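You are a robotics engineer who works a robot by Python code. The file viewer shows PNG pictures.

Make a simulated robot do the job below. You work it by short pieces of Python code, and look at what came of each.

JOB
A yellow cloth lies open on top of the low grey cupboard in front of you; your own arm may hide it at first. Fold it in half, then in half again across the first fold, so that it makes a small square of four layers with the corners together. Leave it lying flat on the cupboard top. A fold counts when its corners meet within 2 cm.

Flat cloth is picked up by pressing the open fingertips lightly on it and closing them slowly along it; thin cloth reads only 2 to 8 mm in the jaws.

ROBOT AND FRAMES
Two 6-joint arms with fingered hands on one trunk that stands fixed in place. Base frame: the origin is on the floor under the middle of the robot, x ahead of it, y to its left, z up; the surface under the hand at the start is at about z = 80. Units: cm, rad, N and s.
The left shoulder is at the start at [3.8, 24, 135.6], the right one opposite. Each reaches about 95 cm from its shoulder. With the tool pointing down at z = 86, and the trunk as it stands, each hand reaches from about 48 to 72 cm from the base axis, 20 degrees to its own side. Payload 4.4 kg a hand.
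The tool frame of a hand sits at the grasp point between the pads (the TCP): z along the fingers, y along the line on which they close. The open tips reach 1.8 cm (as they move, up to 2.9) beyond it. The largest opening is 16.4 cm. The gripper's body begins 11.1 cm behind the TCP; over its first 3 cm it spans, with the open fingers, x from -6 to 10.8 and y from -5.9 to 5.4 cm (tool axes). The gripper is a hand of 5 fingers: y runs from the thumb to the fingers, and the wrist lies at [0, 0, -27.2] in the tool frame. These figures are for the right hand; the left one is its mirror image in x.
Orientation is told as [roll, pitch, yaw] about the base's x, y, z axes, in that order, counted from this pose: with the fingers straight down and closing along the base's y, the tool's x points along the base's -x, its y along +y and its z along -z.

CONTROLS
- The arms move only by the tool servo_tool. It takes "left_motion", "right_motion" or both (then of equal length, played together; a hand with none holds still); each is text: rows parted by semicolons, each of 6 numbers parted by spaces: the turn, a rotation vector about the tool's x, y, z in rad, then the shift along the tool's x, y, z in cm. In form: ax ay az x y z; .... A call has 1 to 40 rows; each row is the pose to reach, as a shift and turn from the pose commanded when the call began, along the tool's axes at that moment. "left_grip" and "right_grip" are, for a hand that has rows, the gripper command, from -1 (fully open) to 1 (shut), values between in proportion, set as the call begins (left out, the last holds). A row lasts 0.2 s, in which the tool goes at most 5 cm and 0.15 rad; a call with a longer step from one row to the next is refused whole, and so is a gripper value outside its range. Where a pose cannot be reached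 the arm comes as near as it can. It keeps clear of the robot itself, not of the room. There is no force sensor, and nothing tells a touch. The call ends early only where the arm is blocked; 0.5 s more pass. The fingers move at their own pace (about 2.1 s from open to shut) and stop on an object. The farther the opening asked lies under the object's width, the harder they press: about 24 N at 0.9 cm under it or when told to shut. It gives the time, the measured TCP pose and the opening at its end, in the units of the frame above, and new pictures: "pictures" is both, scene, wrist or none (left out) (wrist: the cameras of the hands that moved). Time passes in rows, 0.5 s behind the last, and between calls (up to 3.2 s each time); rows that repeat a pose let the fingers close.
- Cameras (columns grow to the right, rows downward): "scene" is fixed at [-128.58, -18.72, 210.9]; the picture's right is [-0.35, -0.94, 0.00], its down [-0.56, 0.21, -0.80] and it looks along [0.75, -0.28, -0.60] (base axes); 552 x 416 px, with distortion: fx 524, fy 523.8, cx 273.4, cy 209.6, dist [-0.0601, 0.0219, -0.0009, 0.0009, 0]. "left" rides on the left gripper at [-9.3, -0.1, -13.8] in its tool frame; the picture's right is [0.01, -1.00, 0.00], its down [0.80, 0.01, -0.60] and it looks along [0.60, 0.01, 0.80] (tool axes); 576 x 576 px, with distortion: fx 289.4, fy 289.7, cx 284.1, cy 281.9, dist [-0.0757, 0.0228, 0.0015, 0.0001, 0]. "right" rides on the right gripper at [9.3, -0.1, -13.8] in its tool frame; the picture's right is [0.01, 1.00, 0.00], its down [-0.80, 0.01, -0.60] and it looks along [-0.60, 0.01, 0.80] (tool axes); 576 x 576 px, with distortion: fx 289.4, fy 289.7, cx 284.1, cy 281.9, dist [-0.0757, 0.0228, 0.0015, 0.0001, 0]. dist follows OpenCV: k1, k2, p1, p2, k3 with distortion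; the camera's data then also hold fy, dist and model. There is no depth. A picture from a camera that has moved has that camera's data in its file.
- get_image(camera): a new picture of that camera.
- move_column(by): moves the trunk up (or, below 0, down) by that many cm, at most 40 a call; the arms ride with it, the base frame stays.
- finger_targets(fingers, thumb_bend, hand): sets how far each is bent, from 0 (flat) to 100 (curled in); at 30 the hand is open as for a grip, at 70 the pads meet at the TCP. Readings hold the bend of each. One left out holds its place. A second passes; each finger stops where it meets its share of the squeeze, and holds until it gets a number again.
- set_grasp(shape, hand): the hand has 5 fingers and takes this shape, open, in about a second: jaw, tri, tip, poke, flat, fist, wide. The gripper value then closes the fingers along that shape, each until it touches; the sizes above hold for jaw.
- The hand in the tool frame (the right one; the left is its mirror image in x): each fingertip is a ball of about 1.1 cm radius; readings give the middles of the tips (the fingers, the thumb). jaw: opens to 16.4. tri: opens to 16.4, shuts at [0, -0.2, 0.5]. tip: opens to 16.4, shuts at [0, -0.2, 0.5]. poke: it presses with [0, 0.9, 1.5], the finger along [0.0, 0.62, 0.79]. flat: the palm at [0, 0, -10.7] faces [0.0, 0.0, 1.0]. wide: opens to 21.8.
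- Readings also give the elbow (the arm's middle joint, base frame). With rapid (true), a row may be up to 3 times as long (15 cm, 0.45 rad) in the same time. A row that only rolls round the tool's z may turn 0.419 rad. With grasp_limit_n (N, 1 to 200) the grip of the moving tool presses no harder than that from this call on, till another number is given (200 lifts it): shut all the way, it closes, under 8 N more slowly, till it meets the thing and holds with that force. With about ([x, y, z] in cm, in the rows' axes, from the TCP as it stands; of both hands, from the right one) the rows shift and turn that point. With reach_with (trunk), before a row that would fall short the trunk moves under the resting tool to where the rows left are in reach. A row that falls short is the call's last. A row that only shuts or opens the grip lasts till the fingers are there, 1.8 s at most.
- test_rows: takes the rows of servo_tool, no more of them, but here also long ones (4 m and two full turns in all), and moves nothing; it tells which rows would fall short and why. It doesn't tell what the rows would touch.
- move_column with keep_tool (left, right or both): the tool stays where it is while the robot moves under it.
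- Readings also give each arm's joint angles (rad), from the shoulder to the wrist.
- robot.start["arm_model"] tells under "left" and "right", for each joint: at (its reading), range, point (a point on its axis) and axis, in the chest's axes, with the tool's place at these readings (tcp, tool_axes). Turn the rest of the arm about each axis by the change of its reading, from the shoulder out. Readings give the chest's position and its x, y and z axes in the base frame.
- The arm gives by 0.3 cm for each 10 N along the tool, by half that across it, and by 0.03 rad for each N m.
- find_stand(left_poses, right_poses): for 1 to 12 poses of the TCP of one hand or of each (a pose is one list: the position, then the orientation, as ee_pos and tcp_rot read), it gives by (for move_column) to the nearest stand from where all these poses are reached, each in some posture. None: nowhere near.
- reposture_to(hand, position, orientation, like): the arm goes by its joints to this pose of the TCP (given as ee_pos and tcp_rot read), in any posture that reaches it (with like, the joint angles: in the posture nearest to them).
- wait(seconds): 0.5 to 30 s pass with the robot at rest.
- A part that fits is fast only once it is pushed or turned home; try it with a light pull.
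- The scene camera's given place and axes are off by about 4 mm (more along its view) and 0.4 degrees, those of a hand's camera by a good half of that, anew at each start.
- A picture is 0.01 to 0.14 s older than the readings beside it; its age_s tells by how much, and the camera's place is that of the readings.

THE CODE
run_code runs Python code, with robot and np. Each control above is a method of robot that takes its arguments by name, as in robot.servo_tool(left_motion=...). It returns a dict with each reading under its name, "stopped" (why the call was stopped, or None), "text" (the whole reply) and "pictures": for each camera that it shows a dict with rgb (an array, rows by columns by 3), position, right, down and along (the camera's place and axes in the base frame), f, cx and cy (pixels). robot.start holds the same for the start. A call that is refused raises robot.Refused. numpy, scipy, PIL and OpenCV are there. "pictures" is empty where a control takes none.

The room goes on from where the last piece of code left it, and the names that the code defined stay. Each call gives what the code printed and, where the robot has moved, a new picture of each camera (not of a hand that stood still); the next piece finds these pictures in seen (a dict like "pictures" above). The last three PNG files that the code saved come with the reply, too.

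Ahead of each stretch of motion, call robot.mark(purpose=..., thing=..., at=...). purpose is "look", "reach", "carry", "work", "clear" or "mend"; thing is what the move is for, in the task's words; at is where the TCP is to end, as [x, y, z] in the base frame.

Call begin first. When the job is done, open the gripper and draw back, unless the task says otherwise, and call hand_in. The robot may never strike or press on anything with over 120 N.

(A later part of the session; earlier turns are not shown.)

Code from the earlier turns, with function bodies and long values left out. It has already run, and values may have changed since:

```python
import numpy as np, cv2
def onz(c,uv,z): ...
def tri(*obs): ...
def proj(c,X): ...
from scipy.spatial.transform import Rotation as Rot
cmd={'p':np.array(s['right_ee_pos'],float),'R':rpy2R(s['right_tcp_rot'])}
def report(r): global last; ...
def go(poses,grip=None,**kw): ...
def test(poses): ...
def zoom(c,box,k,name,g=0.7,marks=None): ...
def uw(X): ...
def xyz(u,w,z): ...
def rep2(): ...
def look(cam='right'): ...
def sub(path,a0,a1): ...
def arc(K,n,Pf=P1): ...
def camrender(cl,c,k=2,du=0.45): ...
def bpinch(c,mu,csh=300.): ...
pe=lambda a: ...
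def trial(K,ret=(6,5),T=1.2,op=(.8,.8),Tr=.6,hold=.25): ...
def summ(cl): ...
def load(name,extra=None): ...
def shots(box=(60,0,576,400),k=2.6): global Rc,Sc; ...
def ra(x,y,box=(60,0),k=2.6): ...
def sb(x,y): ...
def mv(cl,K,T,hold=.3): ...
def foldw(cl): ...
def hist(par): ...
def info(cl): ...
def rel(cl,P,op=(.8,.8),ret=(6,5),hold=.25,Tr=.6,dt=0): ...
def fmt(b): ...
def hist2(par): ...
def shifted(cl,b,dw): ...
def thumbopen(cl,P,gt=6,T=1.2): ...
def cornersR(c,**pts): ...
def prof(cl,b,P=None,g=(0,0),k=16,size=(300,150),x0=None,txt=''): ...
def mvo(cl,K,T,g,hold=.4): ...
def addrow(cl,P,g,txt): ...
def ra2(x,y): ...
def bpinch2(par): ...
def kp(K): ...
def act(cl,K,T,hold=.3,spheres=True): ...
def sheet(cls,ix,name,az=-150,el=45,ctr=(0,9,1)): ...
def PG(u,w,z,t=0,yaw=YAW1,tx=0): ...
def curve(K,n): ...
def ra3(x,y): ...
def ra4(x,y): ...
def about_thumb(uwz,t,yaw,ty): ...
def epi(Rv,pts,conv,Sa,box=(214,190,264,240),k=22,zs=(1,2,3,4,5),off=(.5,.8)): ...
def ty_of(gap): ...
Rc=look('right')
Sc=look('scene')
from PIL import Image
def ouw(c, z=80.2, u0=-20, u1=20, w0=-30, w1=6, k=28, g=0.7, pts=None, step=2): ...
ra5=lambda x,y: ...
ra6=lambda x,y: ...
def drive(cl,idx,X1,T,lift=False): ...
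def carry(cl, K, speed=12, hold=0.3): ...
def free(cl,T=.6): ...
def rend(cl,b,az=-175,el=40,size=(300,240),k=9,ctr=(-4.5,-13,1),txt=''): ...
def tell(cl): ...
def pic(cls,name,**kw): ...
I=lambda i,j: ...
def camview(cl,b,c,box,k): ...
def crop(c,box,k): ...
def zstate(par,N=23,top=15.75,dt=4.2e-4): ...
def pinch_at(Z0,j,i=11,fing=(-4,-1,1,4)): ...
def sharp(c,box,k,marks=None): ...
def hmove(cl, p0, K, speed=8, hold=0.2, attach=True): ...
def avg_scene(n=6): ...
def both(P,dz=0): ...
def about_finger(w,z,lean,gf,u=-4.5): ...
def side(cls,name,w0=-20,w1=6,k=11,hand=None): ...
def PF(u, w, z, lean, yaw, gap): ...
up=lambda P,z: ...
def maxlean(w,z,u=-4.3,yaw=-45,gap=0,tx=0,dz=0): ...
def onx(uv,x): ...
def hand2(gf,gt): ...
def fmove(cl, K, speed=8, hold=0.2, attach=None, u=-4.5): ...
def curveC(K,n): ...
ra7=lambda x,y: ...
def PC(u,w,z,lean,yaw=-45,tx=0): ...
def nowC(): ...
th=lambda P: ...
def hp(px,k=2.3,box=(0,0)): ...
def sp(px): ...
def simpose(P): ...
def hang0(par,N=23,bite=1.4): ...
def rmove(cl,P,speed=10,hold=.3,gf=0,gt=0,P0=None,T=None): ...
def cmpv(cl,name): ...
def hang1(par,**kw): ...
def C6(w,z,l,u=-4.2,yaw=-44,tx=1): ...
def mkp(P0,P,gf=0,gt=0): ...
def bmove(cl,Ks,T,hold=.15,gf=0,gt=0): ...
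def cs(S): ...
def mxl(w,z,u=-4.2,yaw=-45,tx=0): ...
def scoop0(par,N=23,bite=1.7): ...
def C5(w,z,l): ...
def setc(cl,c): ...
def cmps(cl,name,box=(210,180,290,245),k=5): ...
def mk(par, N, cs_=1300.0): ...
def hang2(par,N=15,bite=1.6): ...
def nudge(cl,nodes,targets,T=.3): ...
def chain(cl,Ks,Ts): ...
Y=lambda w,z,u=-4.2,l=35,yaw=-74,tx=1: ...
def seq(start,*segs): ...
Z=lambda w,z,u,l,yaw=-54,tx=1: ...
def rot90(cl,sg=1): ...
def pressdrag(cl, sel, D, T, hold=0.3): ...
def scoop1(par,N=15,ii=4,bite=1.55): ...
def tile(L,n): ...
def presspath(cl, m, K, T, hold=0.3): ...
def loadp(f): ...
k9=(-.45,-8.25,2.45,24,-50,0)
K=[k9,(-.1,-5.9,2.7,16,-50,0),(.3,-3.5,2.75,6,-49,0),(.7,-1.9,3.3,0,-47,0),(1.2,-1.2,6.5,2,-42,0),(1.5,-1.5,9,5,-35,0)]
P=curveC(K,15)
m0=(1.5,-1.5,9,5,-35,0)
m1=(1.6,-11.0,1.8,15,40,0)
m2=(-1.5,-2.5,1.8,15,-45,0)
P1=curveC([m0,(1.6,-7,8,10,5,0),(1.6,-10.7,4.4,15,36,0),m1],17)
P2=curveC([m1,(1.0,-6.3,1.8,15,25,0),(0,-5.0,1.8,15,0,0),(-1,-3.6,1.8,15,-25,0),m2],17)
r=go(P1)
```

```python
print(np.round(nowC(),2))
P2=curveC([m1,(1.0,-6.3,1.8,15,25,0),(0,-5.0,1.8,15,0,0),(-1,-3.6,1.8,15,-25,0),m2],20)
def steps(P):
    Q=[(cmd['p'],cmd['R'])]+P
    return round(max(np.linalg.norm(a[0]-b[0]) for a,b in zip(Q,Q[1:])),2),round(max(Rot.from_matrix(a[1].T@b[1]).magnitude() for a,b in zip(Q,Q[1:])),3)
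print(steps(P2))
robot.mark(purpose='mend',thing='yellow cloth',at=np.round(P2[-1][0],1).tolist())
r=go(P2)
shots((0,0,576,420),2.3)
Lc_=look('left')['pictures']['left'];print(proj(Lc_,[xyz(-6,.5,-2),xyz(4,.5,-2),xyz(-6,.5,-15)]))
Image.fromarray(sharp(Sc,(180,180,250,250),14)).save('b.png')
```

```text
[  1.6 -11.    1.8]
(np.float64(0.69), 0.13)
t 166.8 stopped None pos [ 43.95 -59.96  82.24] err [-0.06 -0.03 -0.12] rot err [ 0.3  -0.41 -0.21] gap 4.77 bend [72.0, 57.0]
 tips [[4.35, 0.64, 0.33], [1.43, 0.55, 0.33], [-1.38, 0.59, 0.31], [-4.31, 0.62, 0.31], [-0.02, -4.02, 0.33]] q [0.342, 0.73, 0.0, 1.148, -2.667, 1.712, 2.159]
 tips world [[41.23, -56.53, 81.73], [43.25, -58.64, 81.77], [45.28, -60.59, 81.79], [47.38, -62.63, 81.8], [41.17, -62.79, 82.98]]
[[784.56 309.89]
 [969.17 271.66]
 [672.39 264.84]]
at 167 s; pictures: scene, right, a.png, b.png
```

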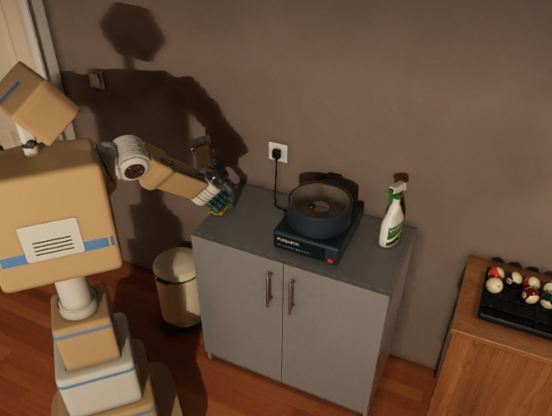

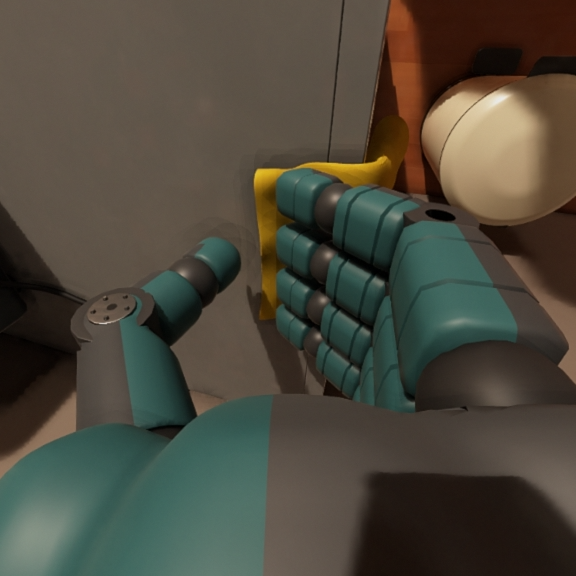

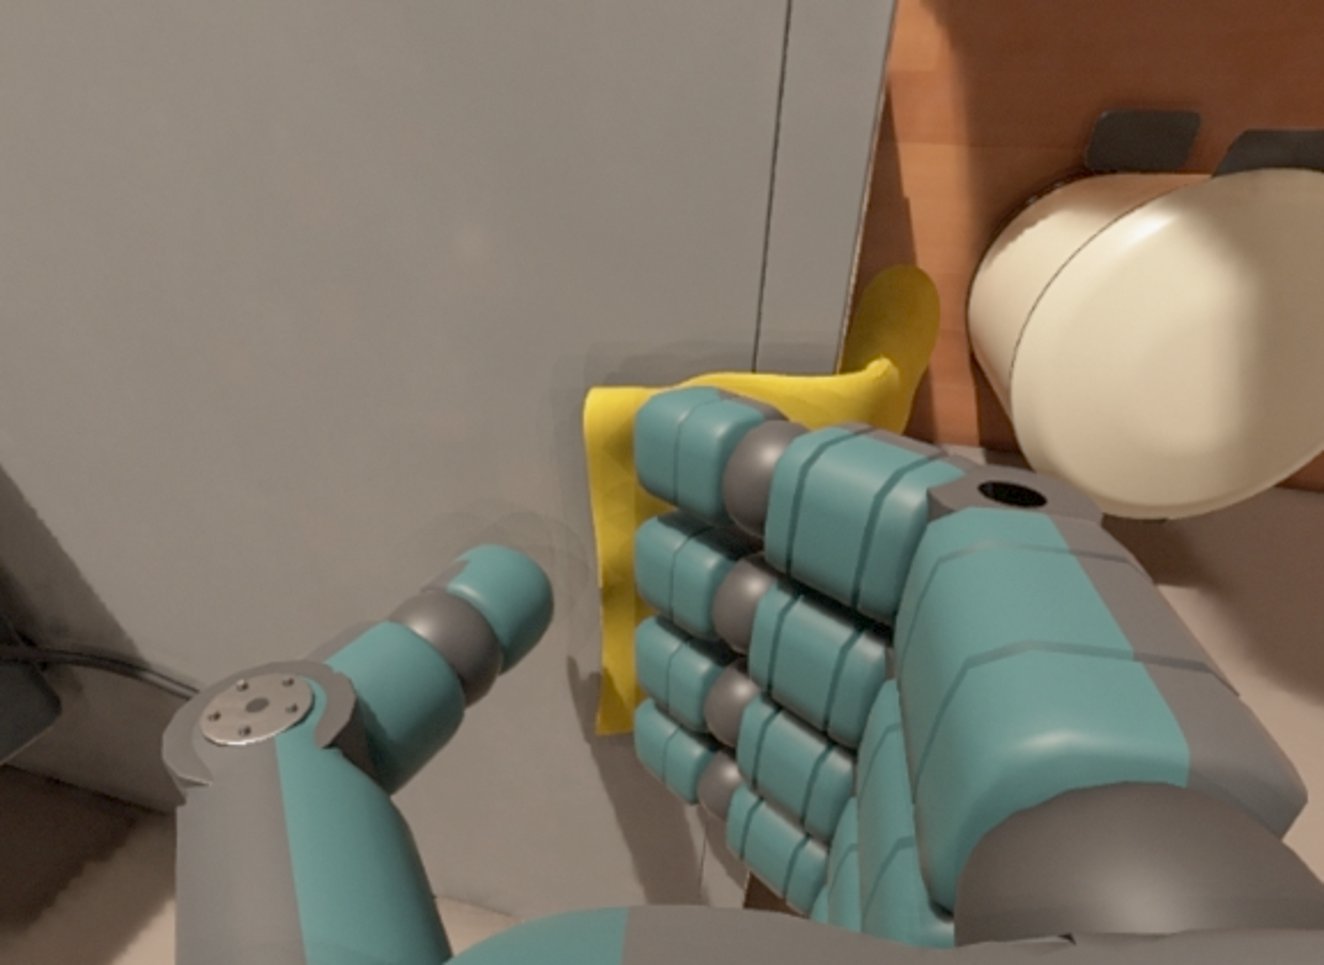

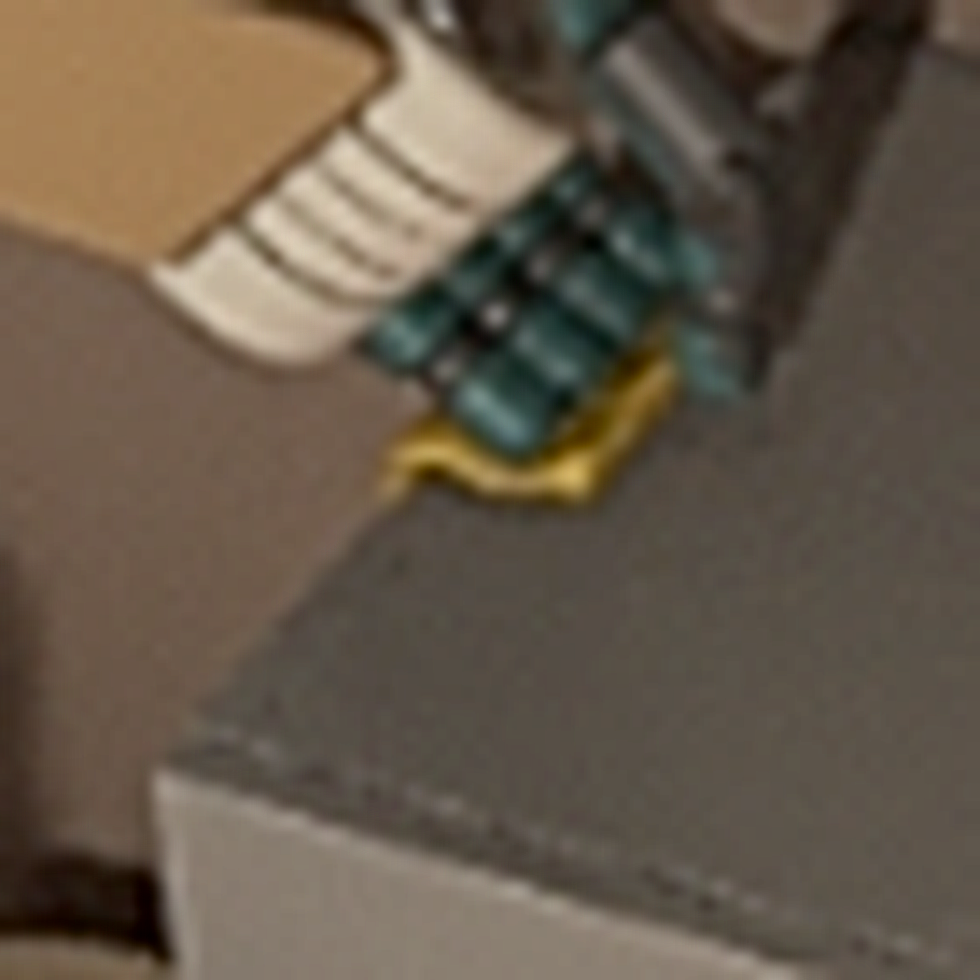

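```python
m3=(-2.0,-14.5,1.8,15,-45,0)
P=curveC([m2,m3],14);print(steps(P))
robot.mark(purpose='mend',thing='yellow cloth',at=np.round(P[-1][0],1).tolist())
r=go(P)
shots((200,100,576,420),3)
Image.fromarray(sharp(Sc,(190,180,260,240),16)).save('b.png')
Image.fromarray(ouw(Sc,80.7,-12,10,-21,6,30)).save('c.png')
```

```text
(np.float64(1.07), 0.0)
t 170.0 stopped None pos [ 35.36 -68.07  82.29] err [ 0.19 -0.01 -0.07] rot err [ 0.07 -0.45 -0.14] gap 4.8 bend [72.0, 57.0]
 tips [[4.35, 0.64, 0.33], [1.43, 0.55, 0.33], [-1.38, 0.59, 0.31], [-4.31, 0.62, 0.31], [-0.02, -4.02, 0.33]] q [0.122, 0.929, 0.0, 1.215, -2.442, 1.593, 2.115]
 tips world [[32.65, -64.63, 81.77], [34.66, -66.75, 81.82], [36.69, -68.7, 81.85], [38.79, -70.74, 81.86], [32.58, -70.9, 83.02]]
at 170 s; pictures: scene, right, a.png, b.png, c.png
```

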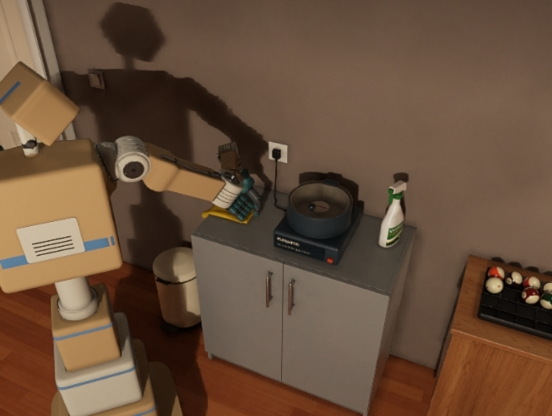

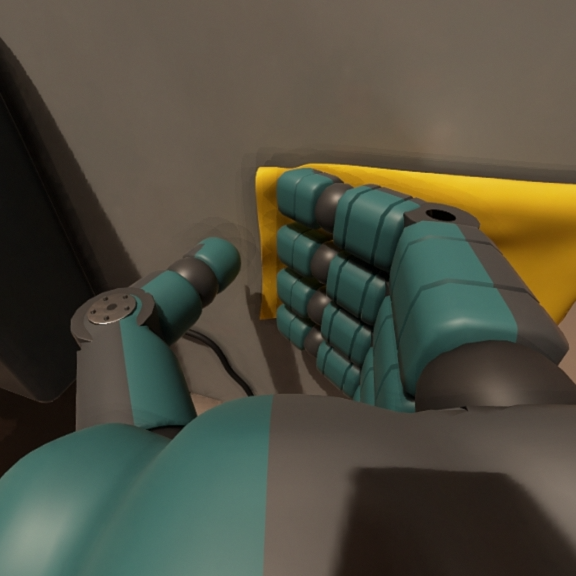

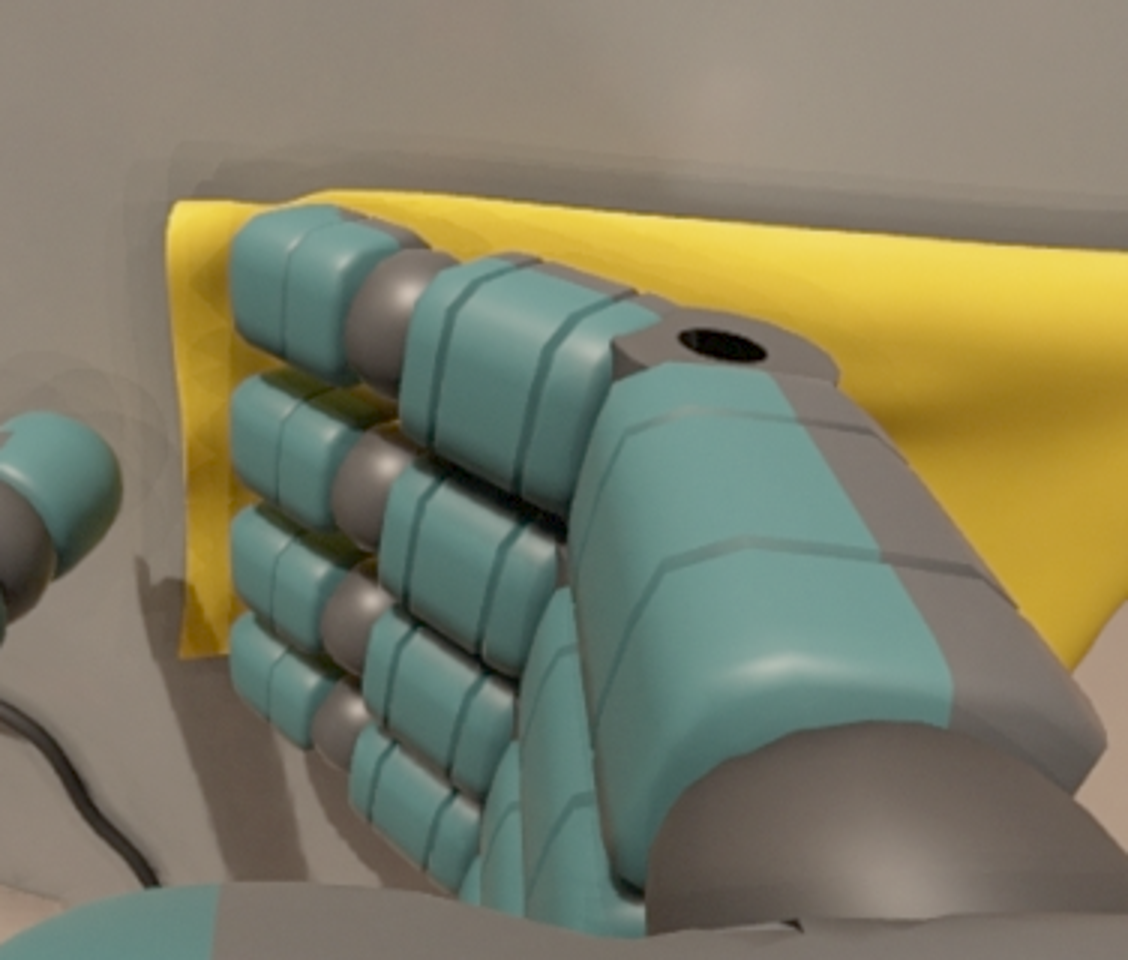

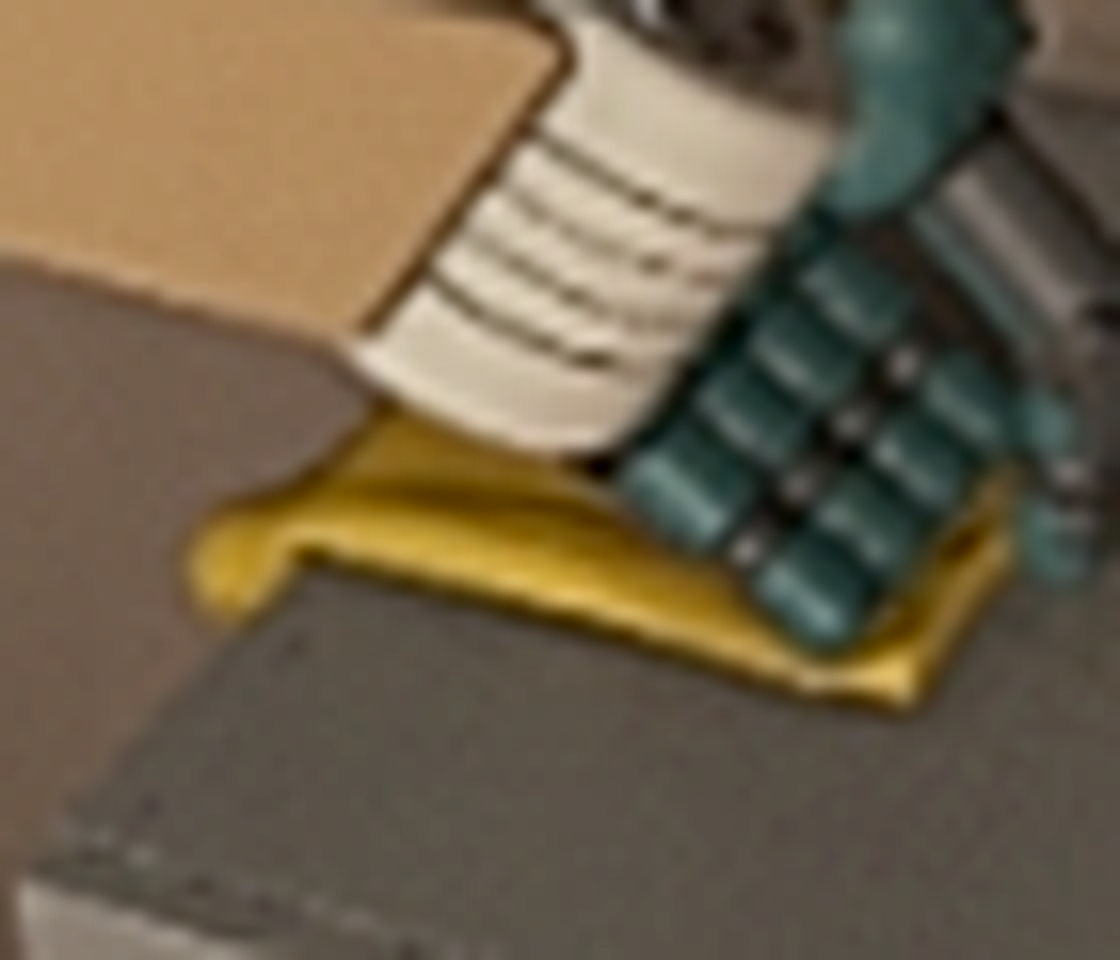

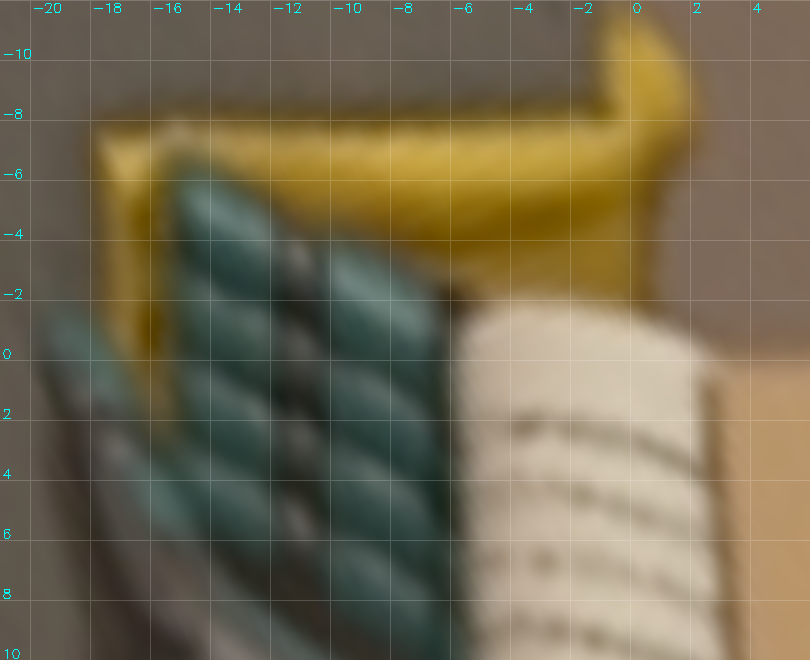

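```python
m4=(-2.0,-17.0,1.8,15,-45,0);m5=(-1.0,6.0,3.0,15,-45,0)
P=curveC([m3,m4],5)+curveC([m4,(-2,-16.8,4.5,15,-45,0)],3);print(steps(P))
robot.mark(purpose='carry',thing='yellow cloth',at=np.round(P[4][0],1).tolist())
r=go(P)
P=curveC([(-2,-16.8,4.5,15,-45,0),(-1.8,-11,6.5,15,-45,0),(-1.2,1,6.2,15,-45,0),m5],13);print(steps(P))
robot.mark(purpose='reach',thing='yellow cloth',at=np.round(P[-1][0],1).tolist())
r=robot.finger_targets(thumb_bend=4,hand='right');report(r)
r=go(P)
shots((0,0,400,420),2.6)
Image.fromarray(ouw(Rc,80.5,-12,9,-22,6,40)).save('c.png')
Image.fromarray(sharp(Sc,(190,180,260,240),16)).save('b.png')
```

```text
(np.float64(1.1), 0.0)
t 172.4 stopped None pos [ 33.45 -69.71  84.78] err [-0.1  -0.02 -0.28] rot err [ 0.18 -0.53  0.  ] gap 4.83 bend [72.0, 57.0]
 tips [[4.35, 0.64, 0.33], [1.43, 0.55, 0.33], [-1.38, 0.59, 0.31], [-4.31, 0.62, 0.31], [-0.02, -4.02, 0.33]] q [0.063, 1.016, 0.0, 1.274, -2.349, 1.6, 2.131]
 tips world [[30.74, -66.27, 84.25], [32.75, -68.39, 84.3], [34.78, -70.34, 84.34], [36.87, -72.39, 84.36], [30.66, -72.53, 85.51]]
(np.float64(2.39), 0.0)
t 173.7 stopped None pos [ 33.41 -69.73  84.75] err [-0.14 -0.04 -0.31] rot err [ 0.36 -0.45  0.1 ] gap 7.31 bend [72.0, 42.0]
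 tips [[4.35, 0.64, 0.33], [1.43, 0.55, 0.33], [-1.38, 0.59, 0.31], [-4.31, 0.62, 0.31], [0.01, -7.09, 0.34]] q [0.063, 1.016, 0.0, 1.274, -2.349, 1.6, 2.131]
 tips world [[30.71, -66.28, 84.23], [32.71, -68.41, 84.27], [34.73, -70.36, 84.31], [36.83, -72.41, 84.32], [28.5, -74.61, 86.3]]
t 176.8 stopped None pos [ 50.32 -54.38  83.22] err [-0.06 -0.11 -0.34] rot err [ 0.36 -0.45  0.1 ] gap 10.39 bend [72.0, 31.0]
 tips [[4.35, 0.64, 0.33], [1.43, 0.55, 0.33], [-1.38, 0.59, 0.31], [-4.31, 0.62, 0.31], [-0.01, -10.49, -0.23]] q [0.517, 0.604, 0.0, 1.031, -2.803, 1.754, 2.183]
 tips world [[47.62, -50.93, 82.7], [49.62, -53.06, 82.74], [51.64, -55.01, 82.78], [53.74, -57.06, 82.79], [43.2, -61.48, 86.22]]
at 177 s; pictures: scene, right, a.png, c.png, b.png
```

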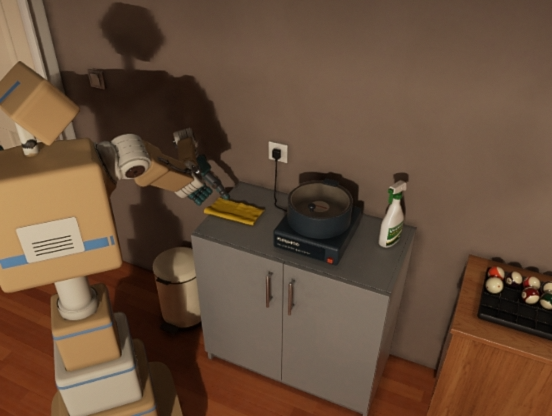

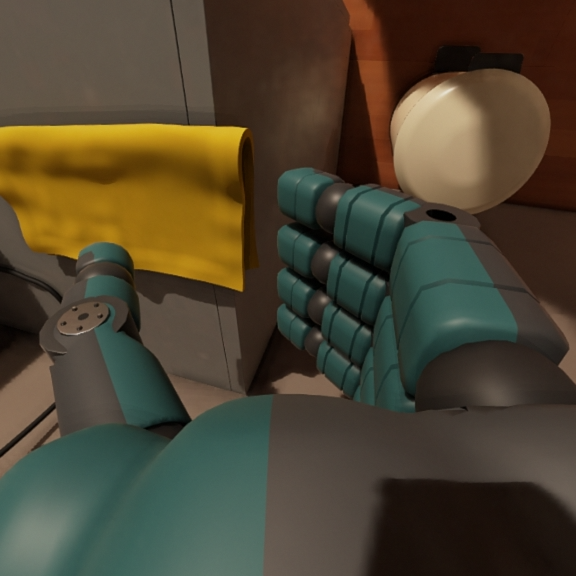

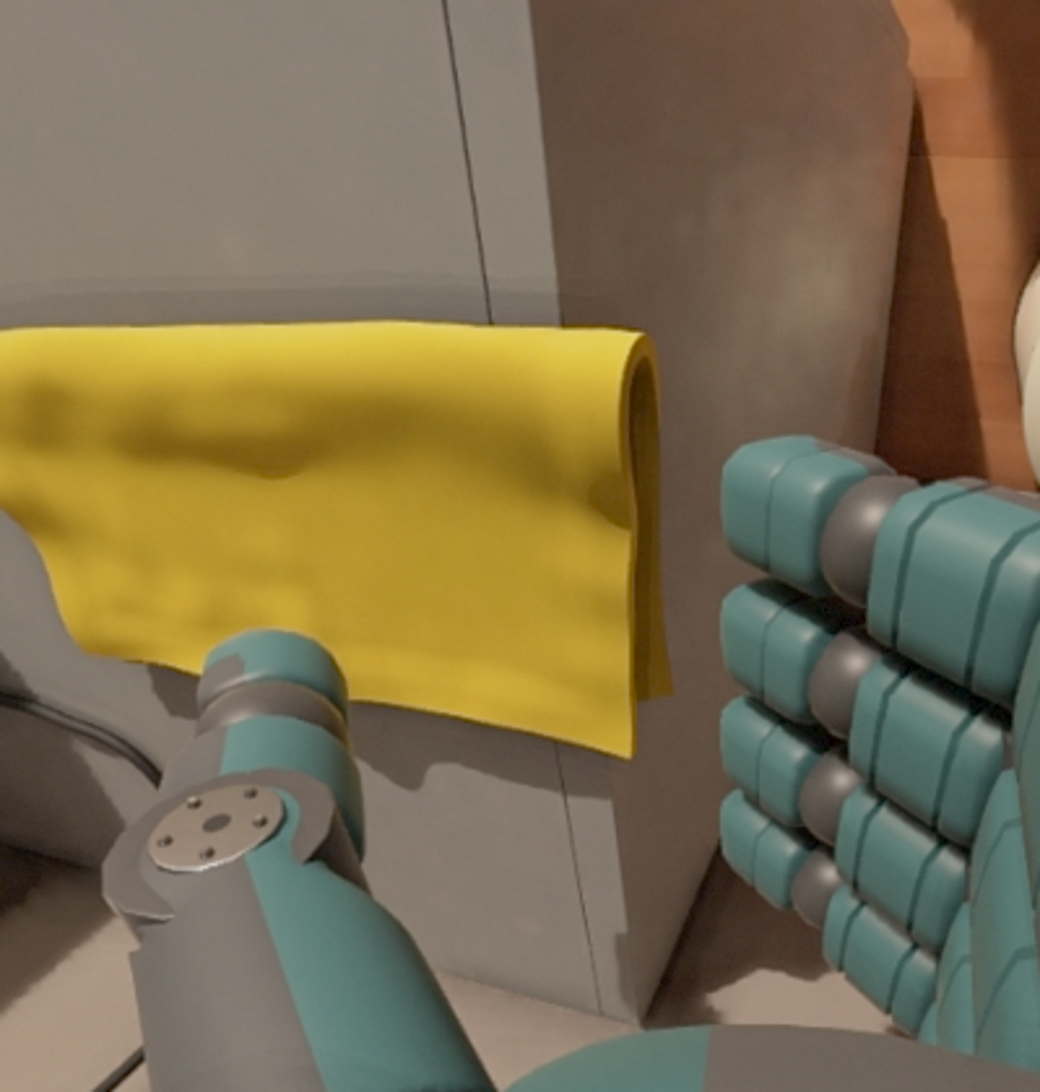

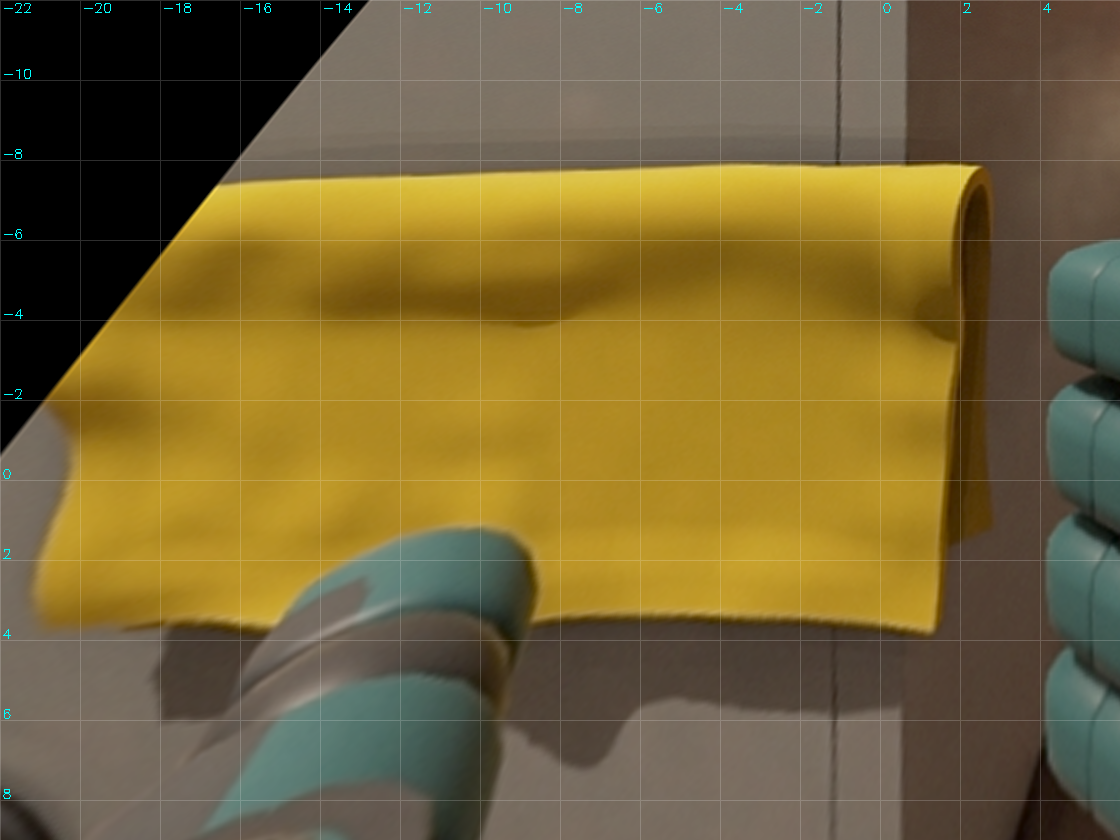

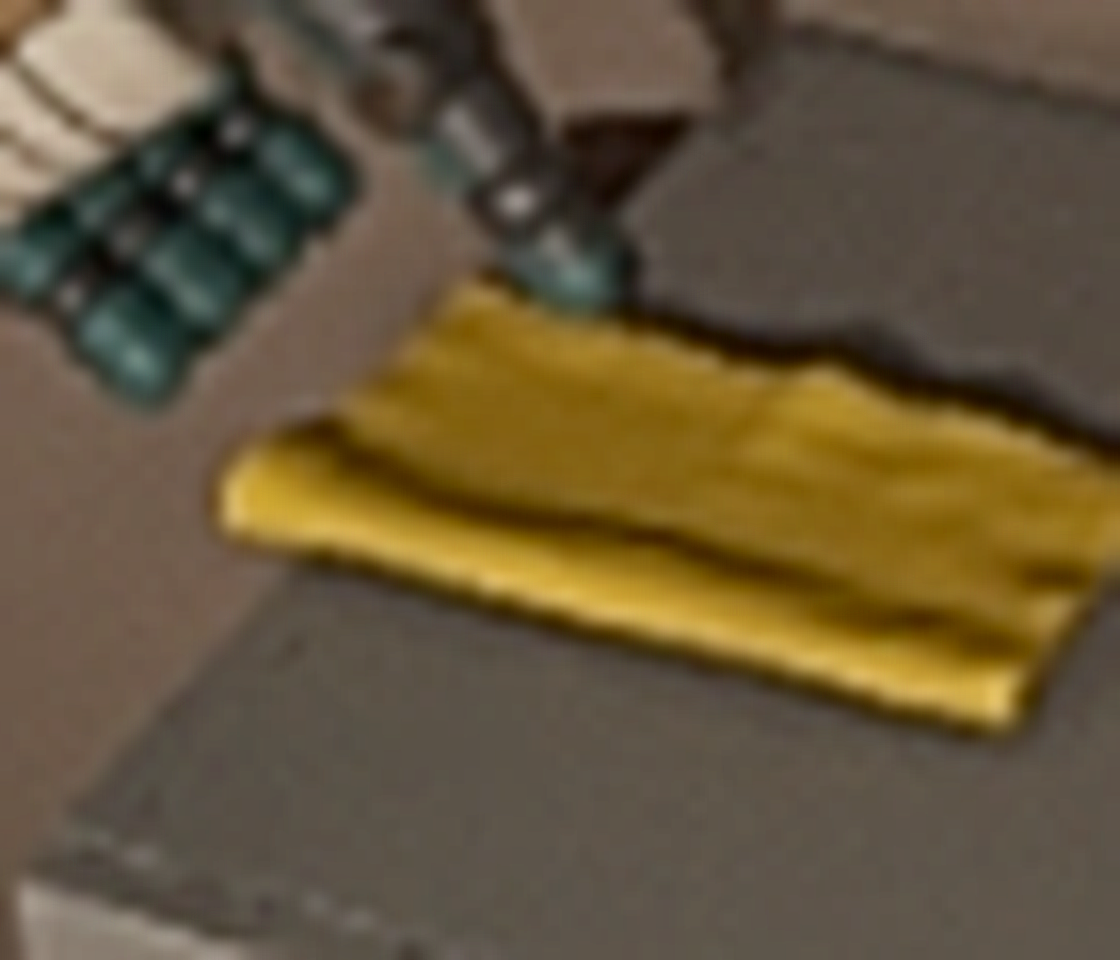

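```python
sp2=lambda px,k=16,b=(190,180):(px[0]/k+b[0]-1,px[1]/k+b[1]-1.3)
print('cam',np.round(uw(np.array(Rc['position'])),2))
for b in [(462,285),(455,292),(470,280)]:
    X,e=tri((Rc,hp((632,758),2.6)),(Sc,sp2(b)));print('D',np.round(uw(X),2),e)
print('A',[np.round(uw(onz(Rc,hp((672,693),2.6),80+z)),2).tolist() for z in (-1,-.5,0,.4)])
for a,b in [((622,400),(232,470)),((640,335),(222,505)),((630,530),(335,420))]:
    X,e=tri((Rc,hp(a,2.6)),(Sc,sp2(b)));print('tube',np.round(uw(X),2),e)
zoom(Rc,(200,110,290,310),6,'a.png',.5)
Image.fromarray(ouw(Sc,80.7,-12,10,-24,6,34)).save('c.png')
R177=Rc;S177=Sc
```

```text
cam [-10.45   8.97  16.59]
D [3.49 1.56 1.06] [0.17, 0.17]
D [3.33 1.62 1.05] [0.05, 0.05]
D [3.68 1.48 1.01] [0.28, 0.28]
A [[2.23, 2.19, -1.0], [1.87, 2.39, -0.5], [1.51, 2.58, 0.0], [1.23, 2.73, 0.4]]
tube [-6.76  2.47  1.73] [0.01, 0.01]
tube [-7.71  2.5   1.08] [0.24, 0.24]
tube [-3.24  1.81  0.87] [0.37, 0.37]
at 177 s; pictures: a.png, c.png
```

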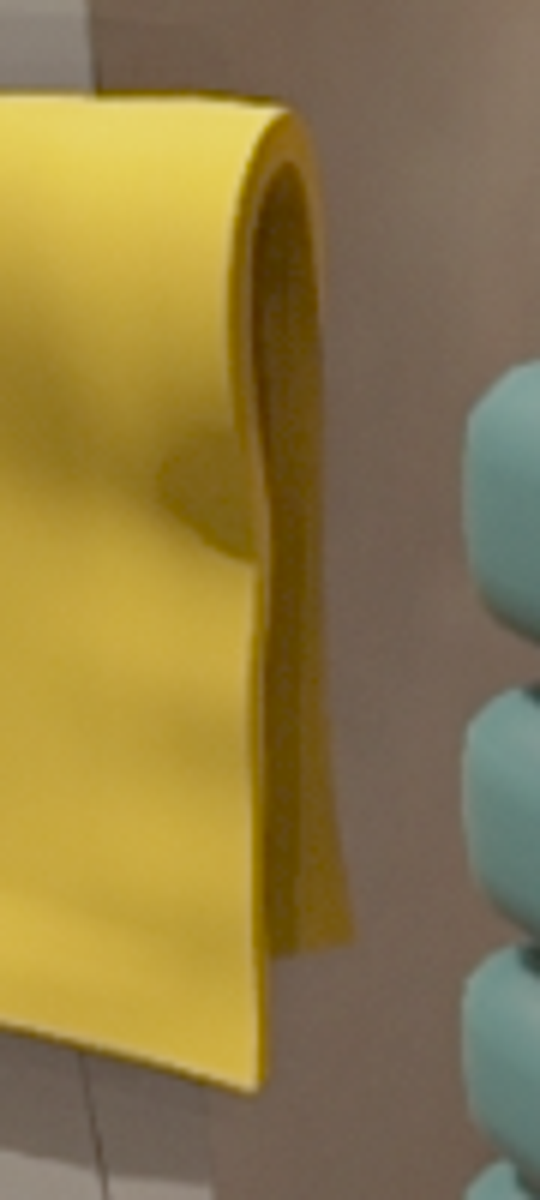

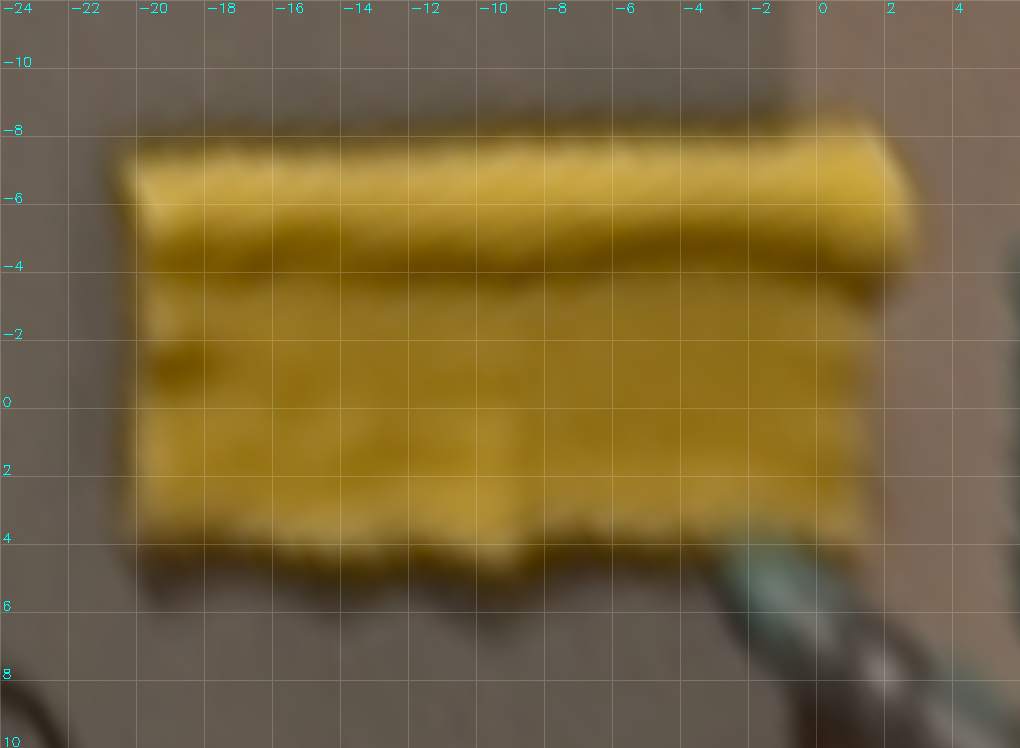

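```python
n0=(-5.8,-4.7,2.5,15,46.5,0);n1=(-7.2,-4.7,2.5,15,53.5,0)
P1=curveC([m5,(-2.2,3.5,5.8,14,-20,0),(-4.6,-2.5,6.0,14,22,0),(-5.7,-4.6,4.2,15,44,0),n0],20);P2=curveC([n0,n1],6)
print(steps(P1+P2));test(P1+P2)
robot.mark(purpose='mend',thing='yellow cloth',at=np.round(P2[-1][0],1).tolist())
r=go(P1+P2)
shots((0,60,450,480),2.4)
Image.fromarray(ouw(Rc,80.7,-12,9,-14,6,44)).save('c.png')
Image.fromarray(sharp(Sc,(190,180,260,240),16)).save('b.png')
```

```text
(np.float64(0.95), 0.115)
every row is in reach
right fingertips at the last pose, as now bent (base frame): [[36.2, -60.7, 82.3], [38.0, -58.3, 82.3], [39.6, -56.1, 82.3], [41.3, -53.7, 82.3], [47.3, -63.5, 85.8]]
t 182.3 stopped None pos [ 39.25 -57.42  82.6 ] err [-0.01 -0.03 -0.46] rot err [ 0.36 -0.   -0.01] gap 11.66 bend [72.0, 0.0]
 tips [[4.35, 0.64, 0.33], [1.43, 0.55, 0.33], [-1.38, 0.59, 0.31], [-4.31, 0.62, 0.31], [-0.05, -11.76, -0.96]] q [-0.155, 0.929, 0.0, 1.707, -2.402, 1.292, 0.73]
 tips world [[36.24, -60.6, 82.11], [38.04, -58.31, 82.14], [39.68, -56.02, 82.14], [41.4, -53.65, 82.14], [48.19, -63.97, 86.64]]
at 182 s; pictures: scene, right, a.png, c.png, b.png
```

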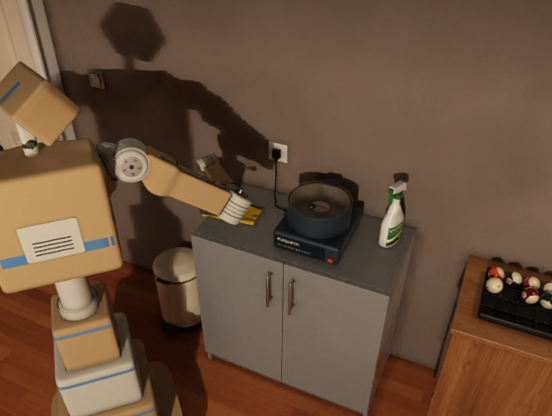

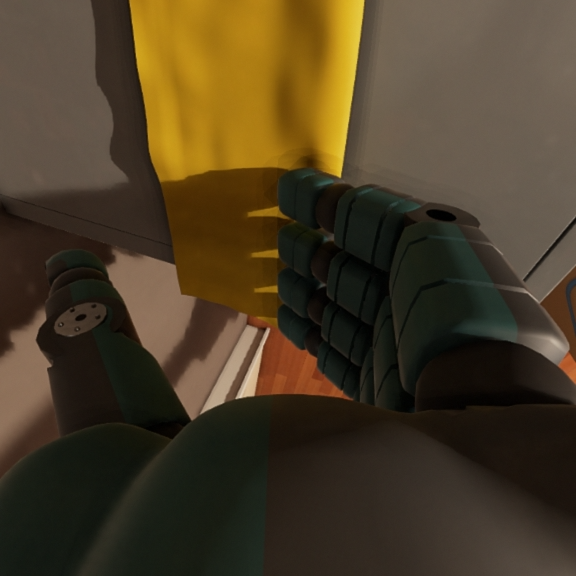

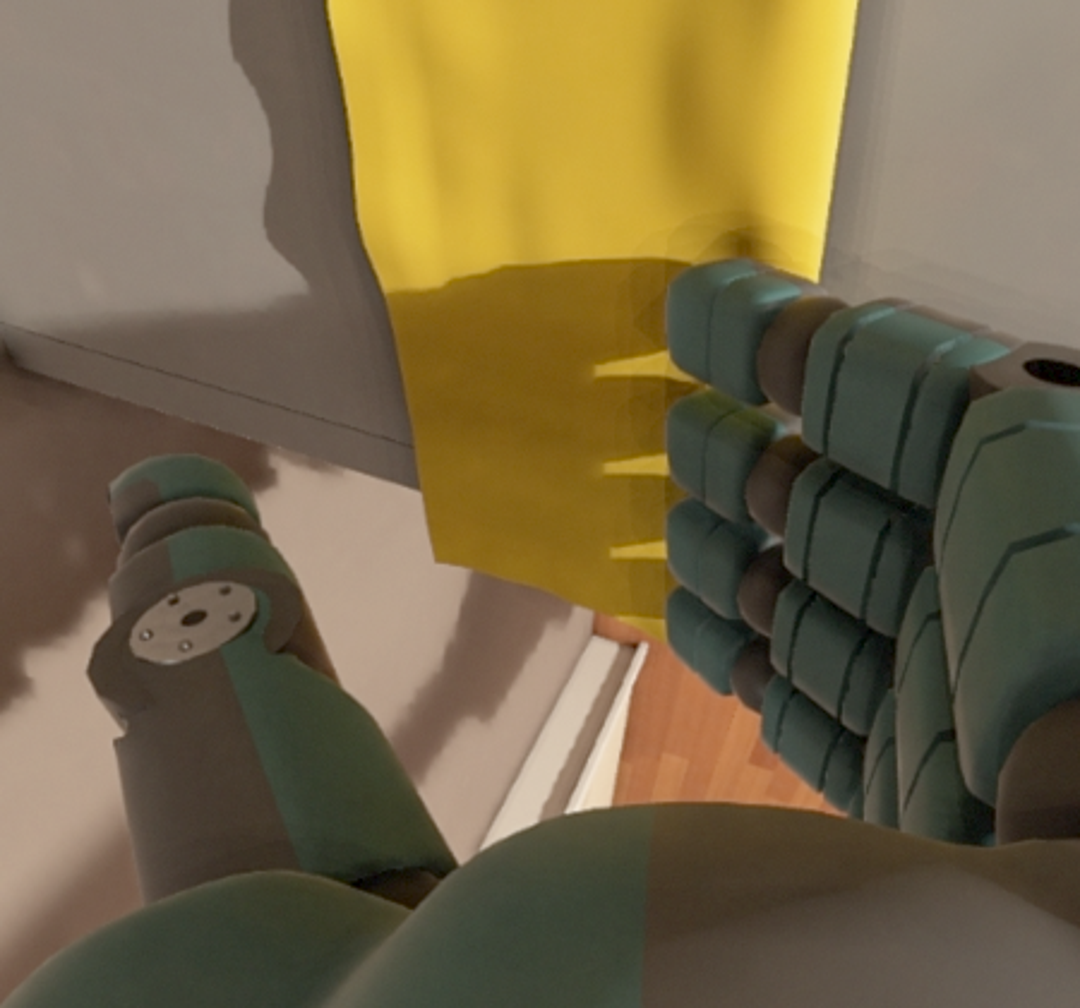

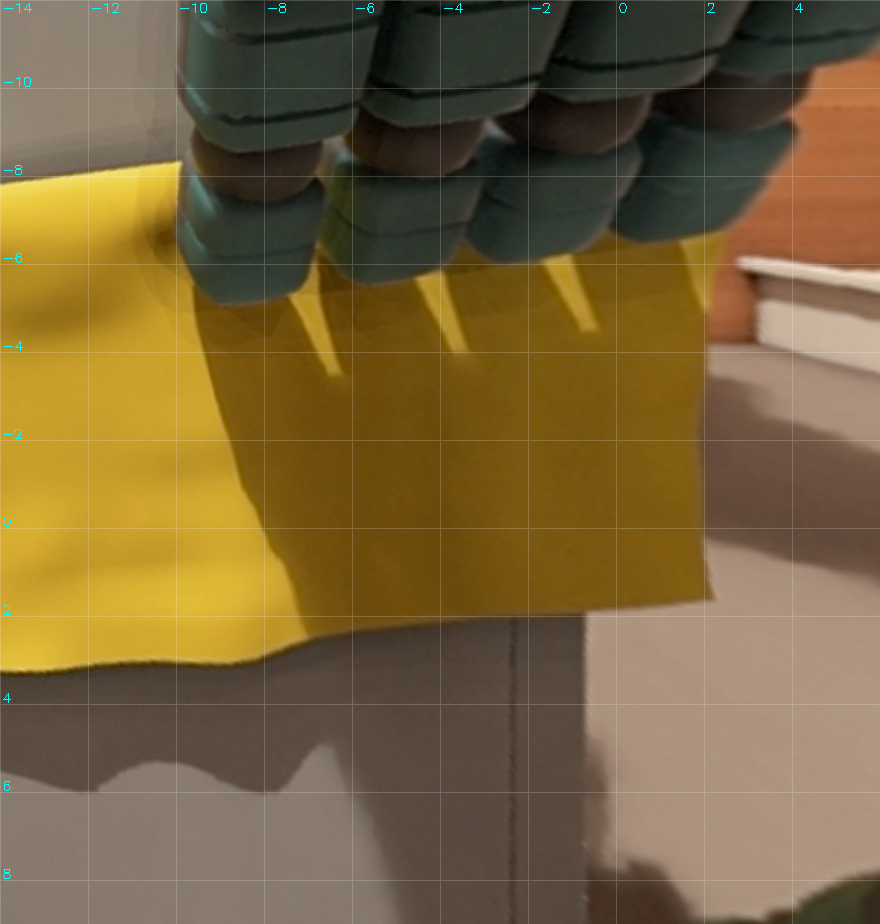

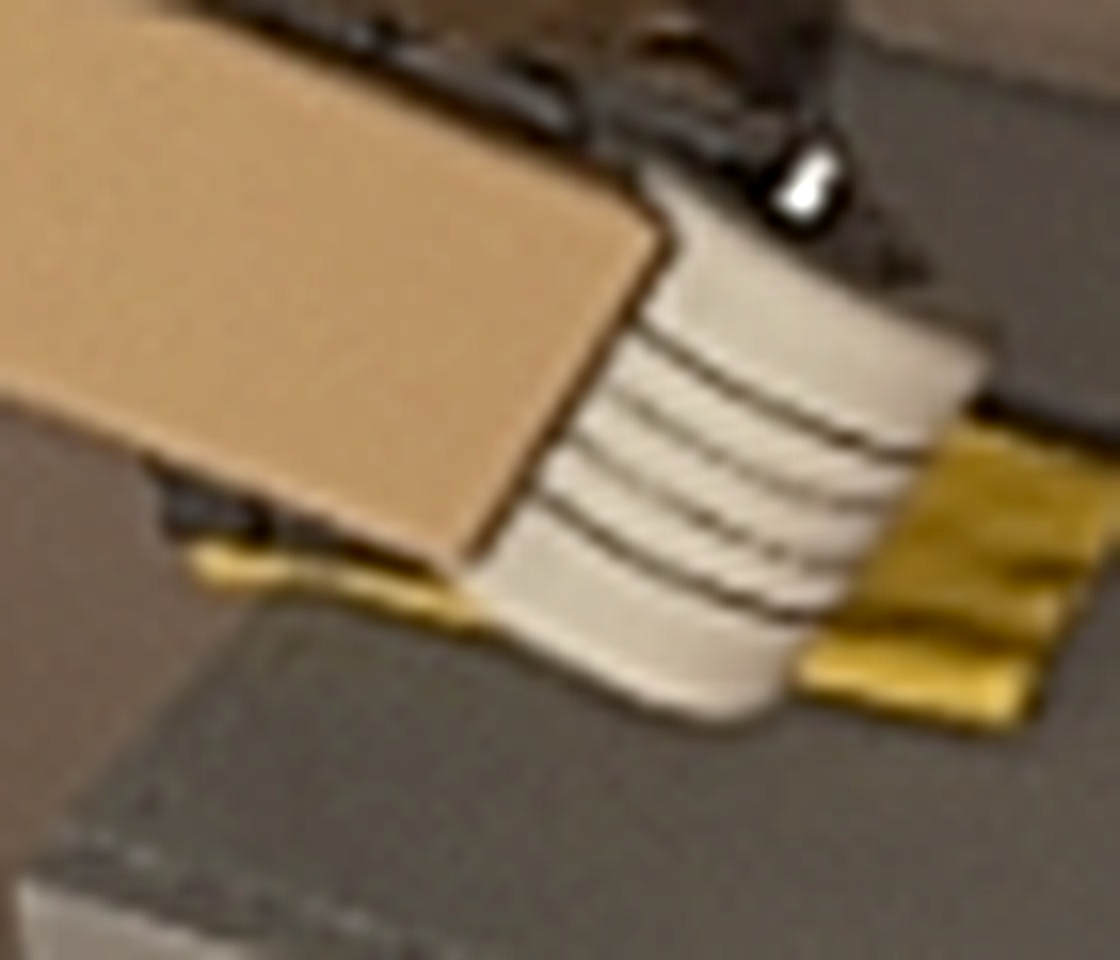

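```python
n2=(-6.0,-3.5,6.0,12,42,0)
P=curveC([n1,(-7.15,-4.6,4.0,15,53,0),n2],6);print(steps(P))
robot.mark(purpose='clear',thing='yellow cloth',at=np.round(P[-1][0],1).tolist())
r=go(P)
shots((0,0,450,420),2.4)
Image.fromarray(ouw(Rc,80.7,-12,9,-20,6,40)).save('c.png')
Image.fromarray(sharp(Sc,(190,180,260,240),16)).save('b.png')
```

```text
(np.float64(0.85), 0.065)
t 183.8 stopped None pos [ 40.78 -57.51  86.31] err [-0.12 -0.01 -0.22] rot err [ 0.2   0.19 -0.21] gap 11.69 bend [72.0, 0.0]
 tips [[4.35, 0.64, 0.33], [1.43, 0.55, 0.33], [-1.38, 0.59, 0.31], [-4.31, 0.62, 0.31], [-0.05, -11.76, -0.96]] q [-0.049, 0.96, 0.0, 1.695, -2.356, 1.461, 0.932]
 tips world [[37.18, -60.02, 85.87], [39.4, -58.12, 85.88], [41.46, -56.21, 85.88], [43.61, -54.22, 85.86], [48.41, -65.84, 89.73]]
at 184 s; pictures: scene, right, a.png, c.png, b.png
```

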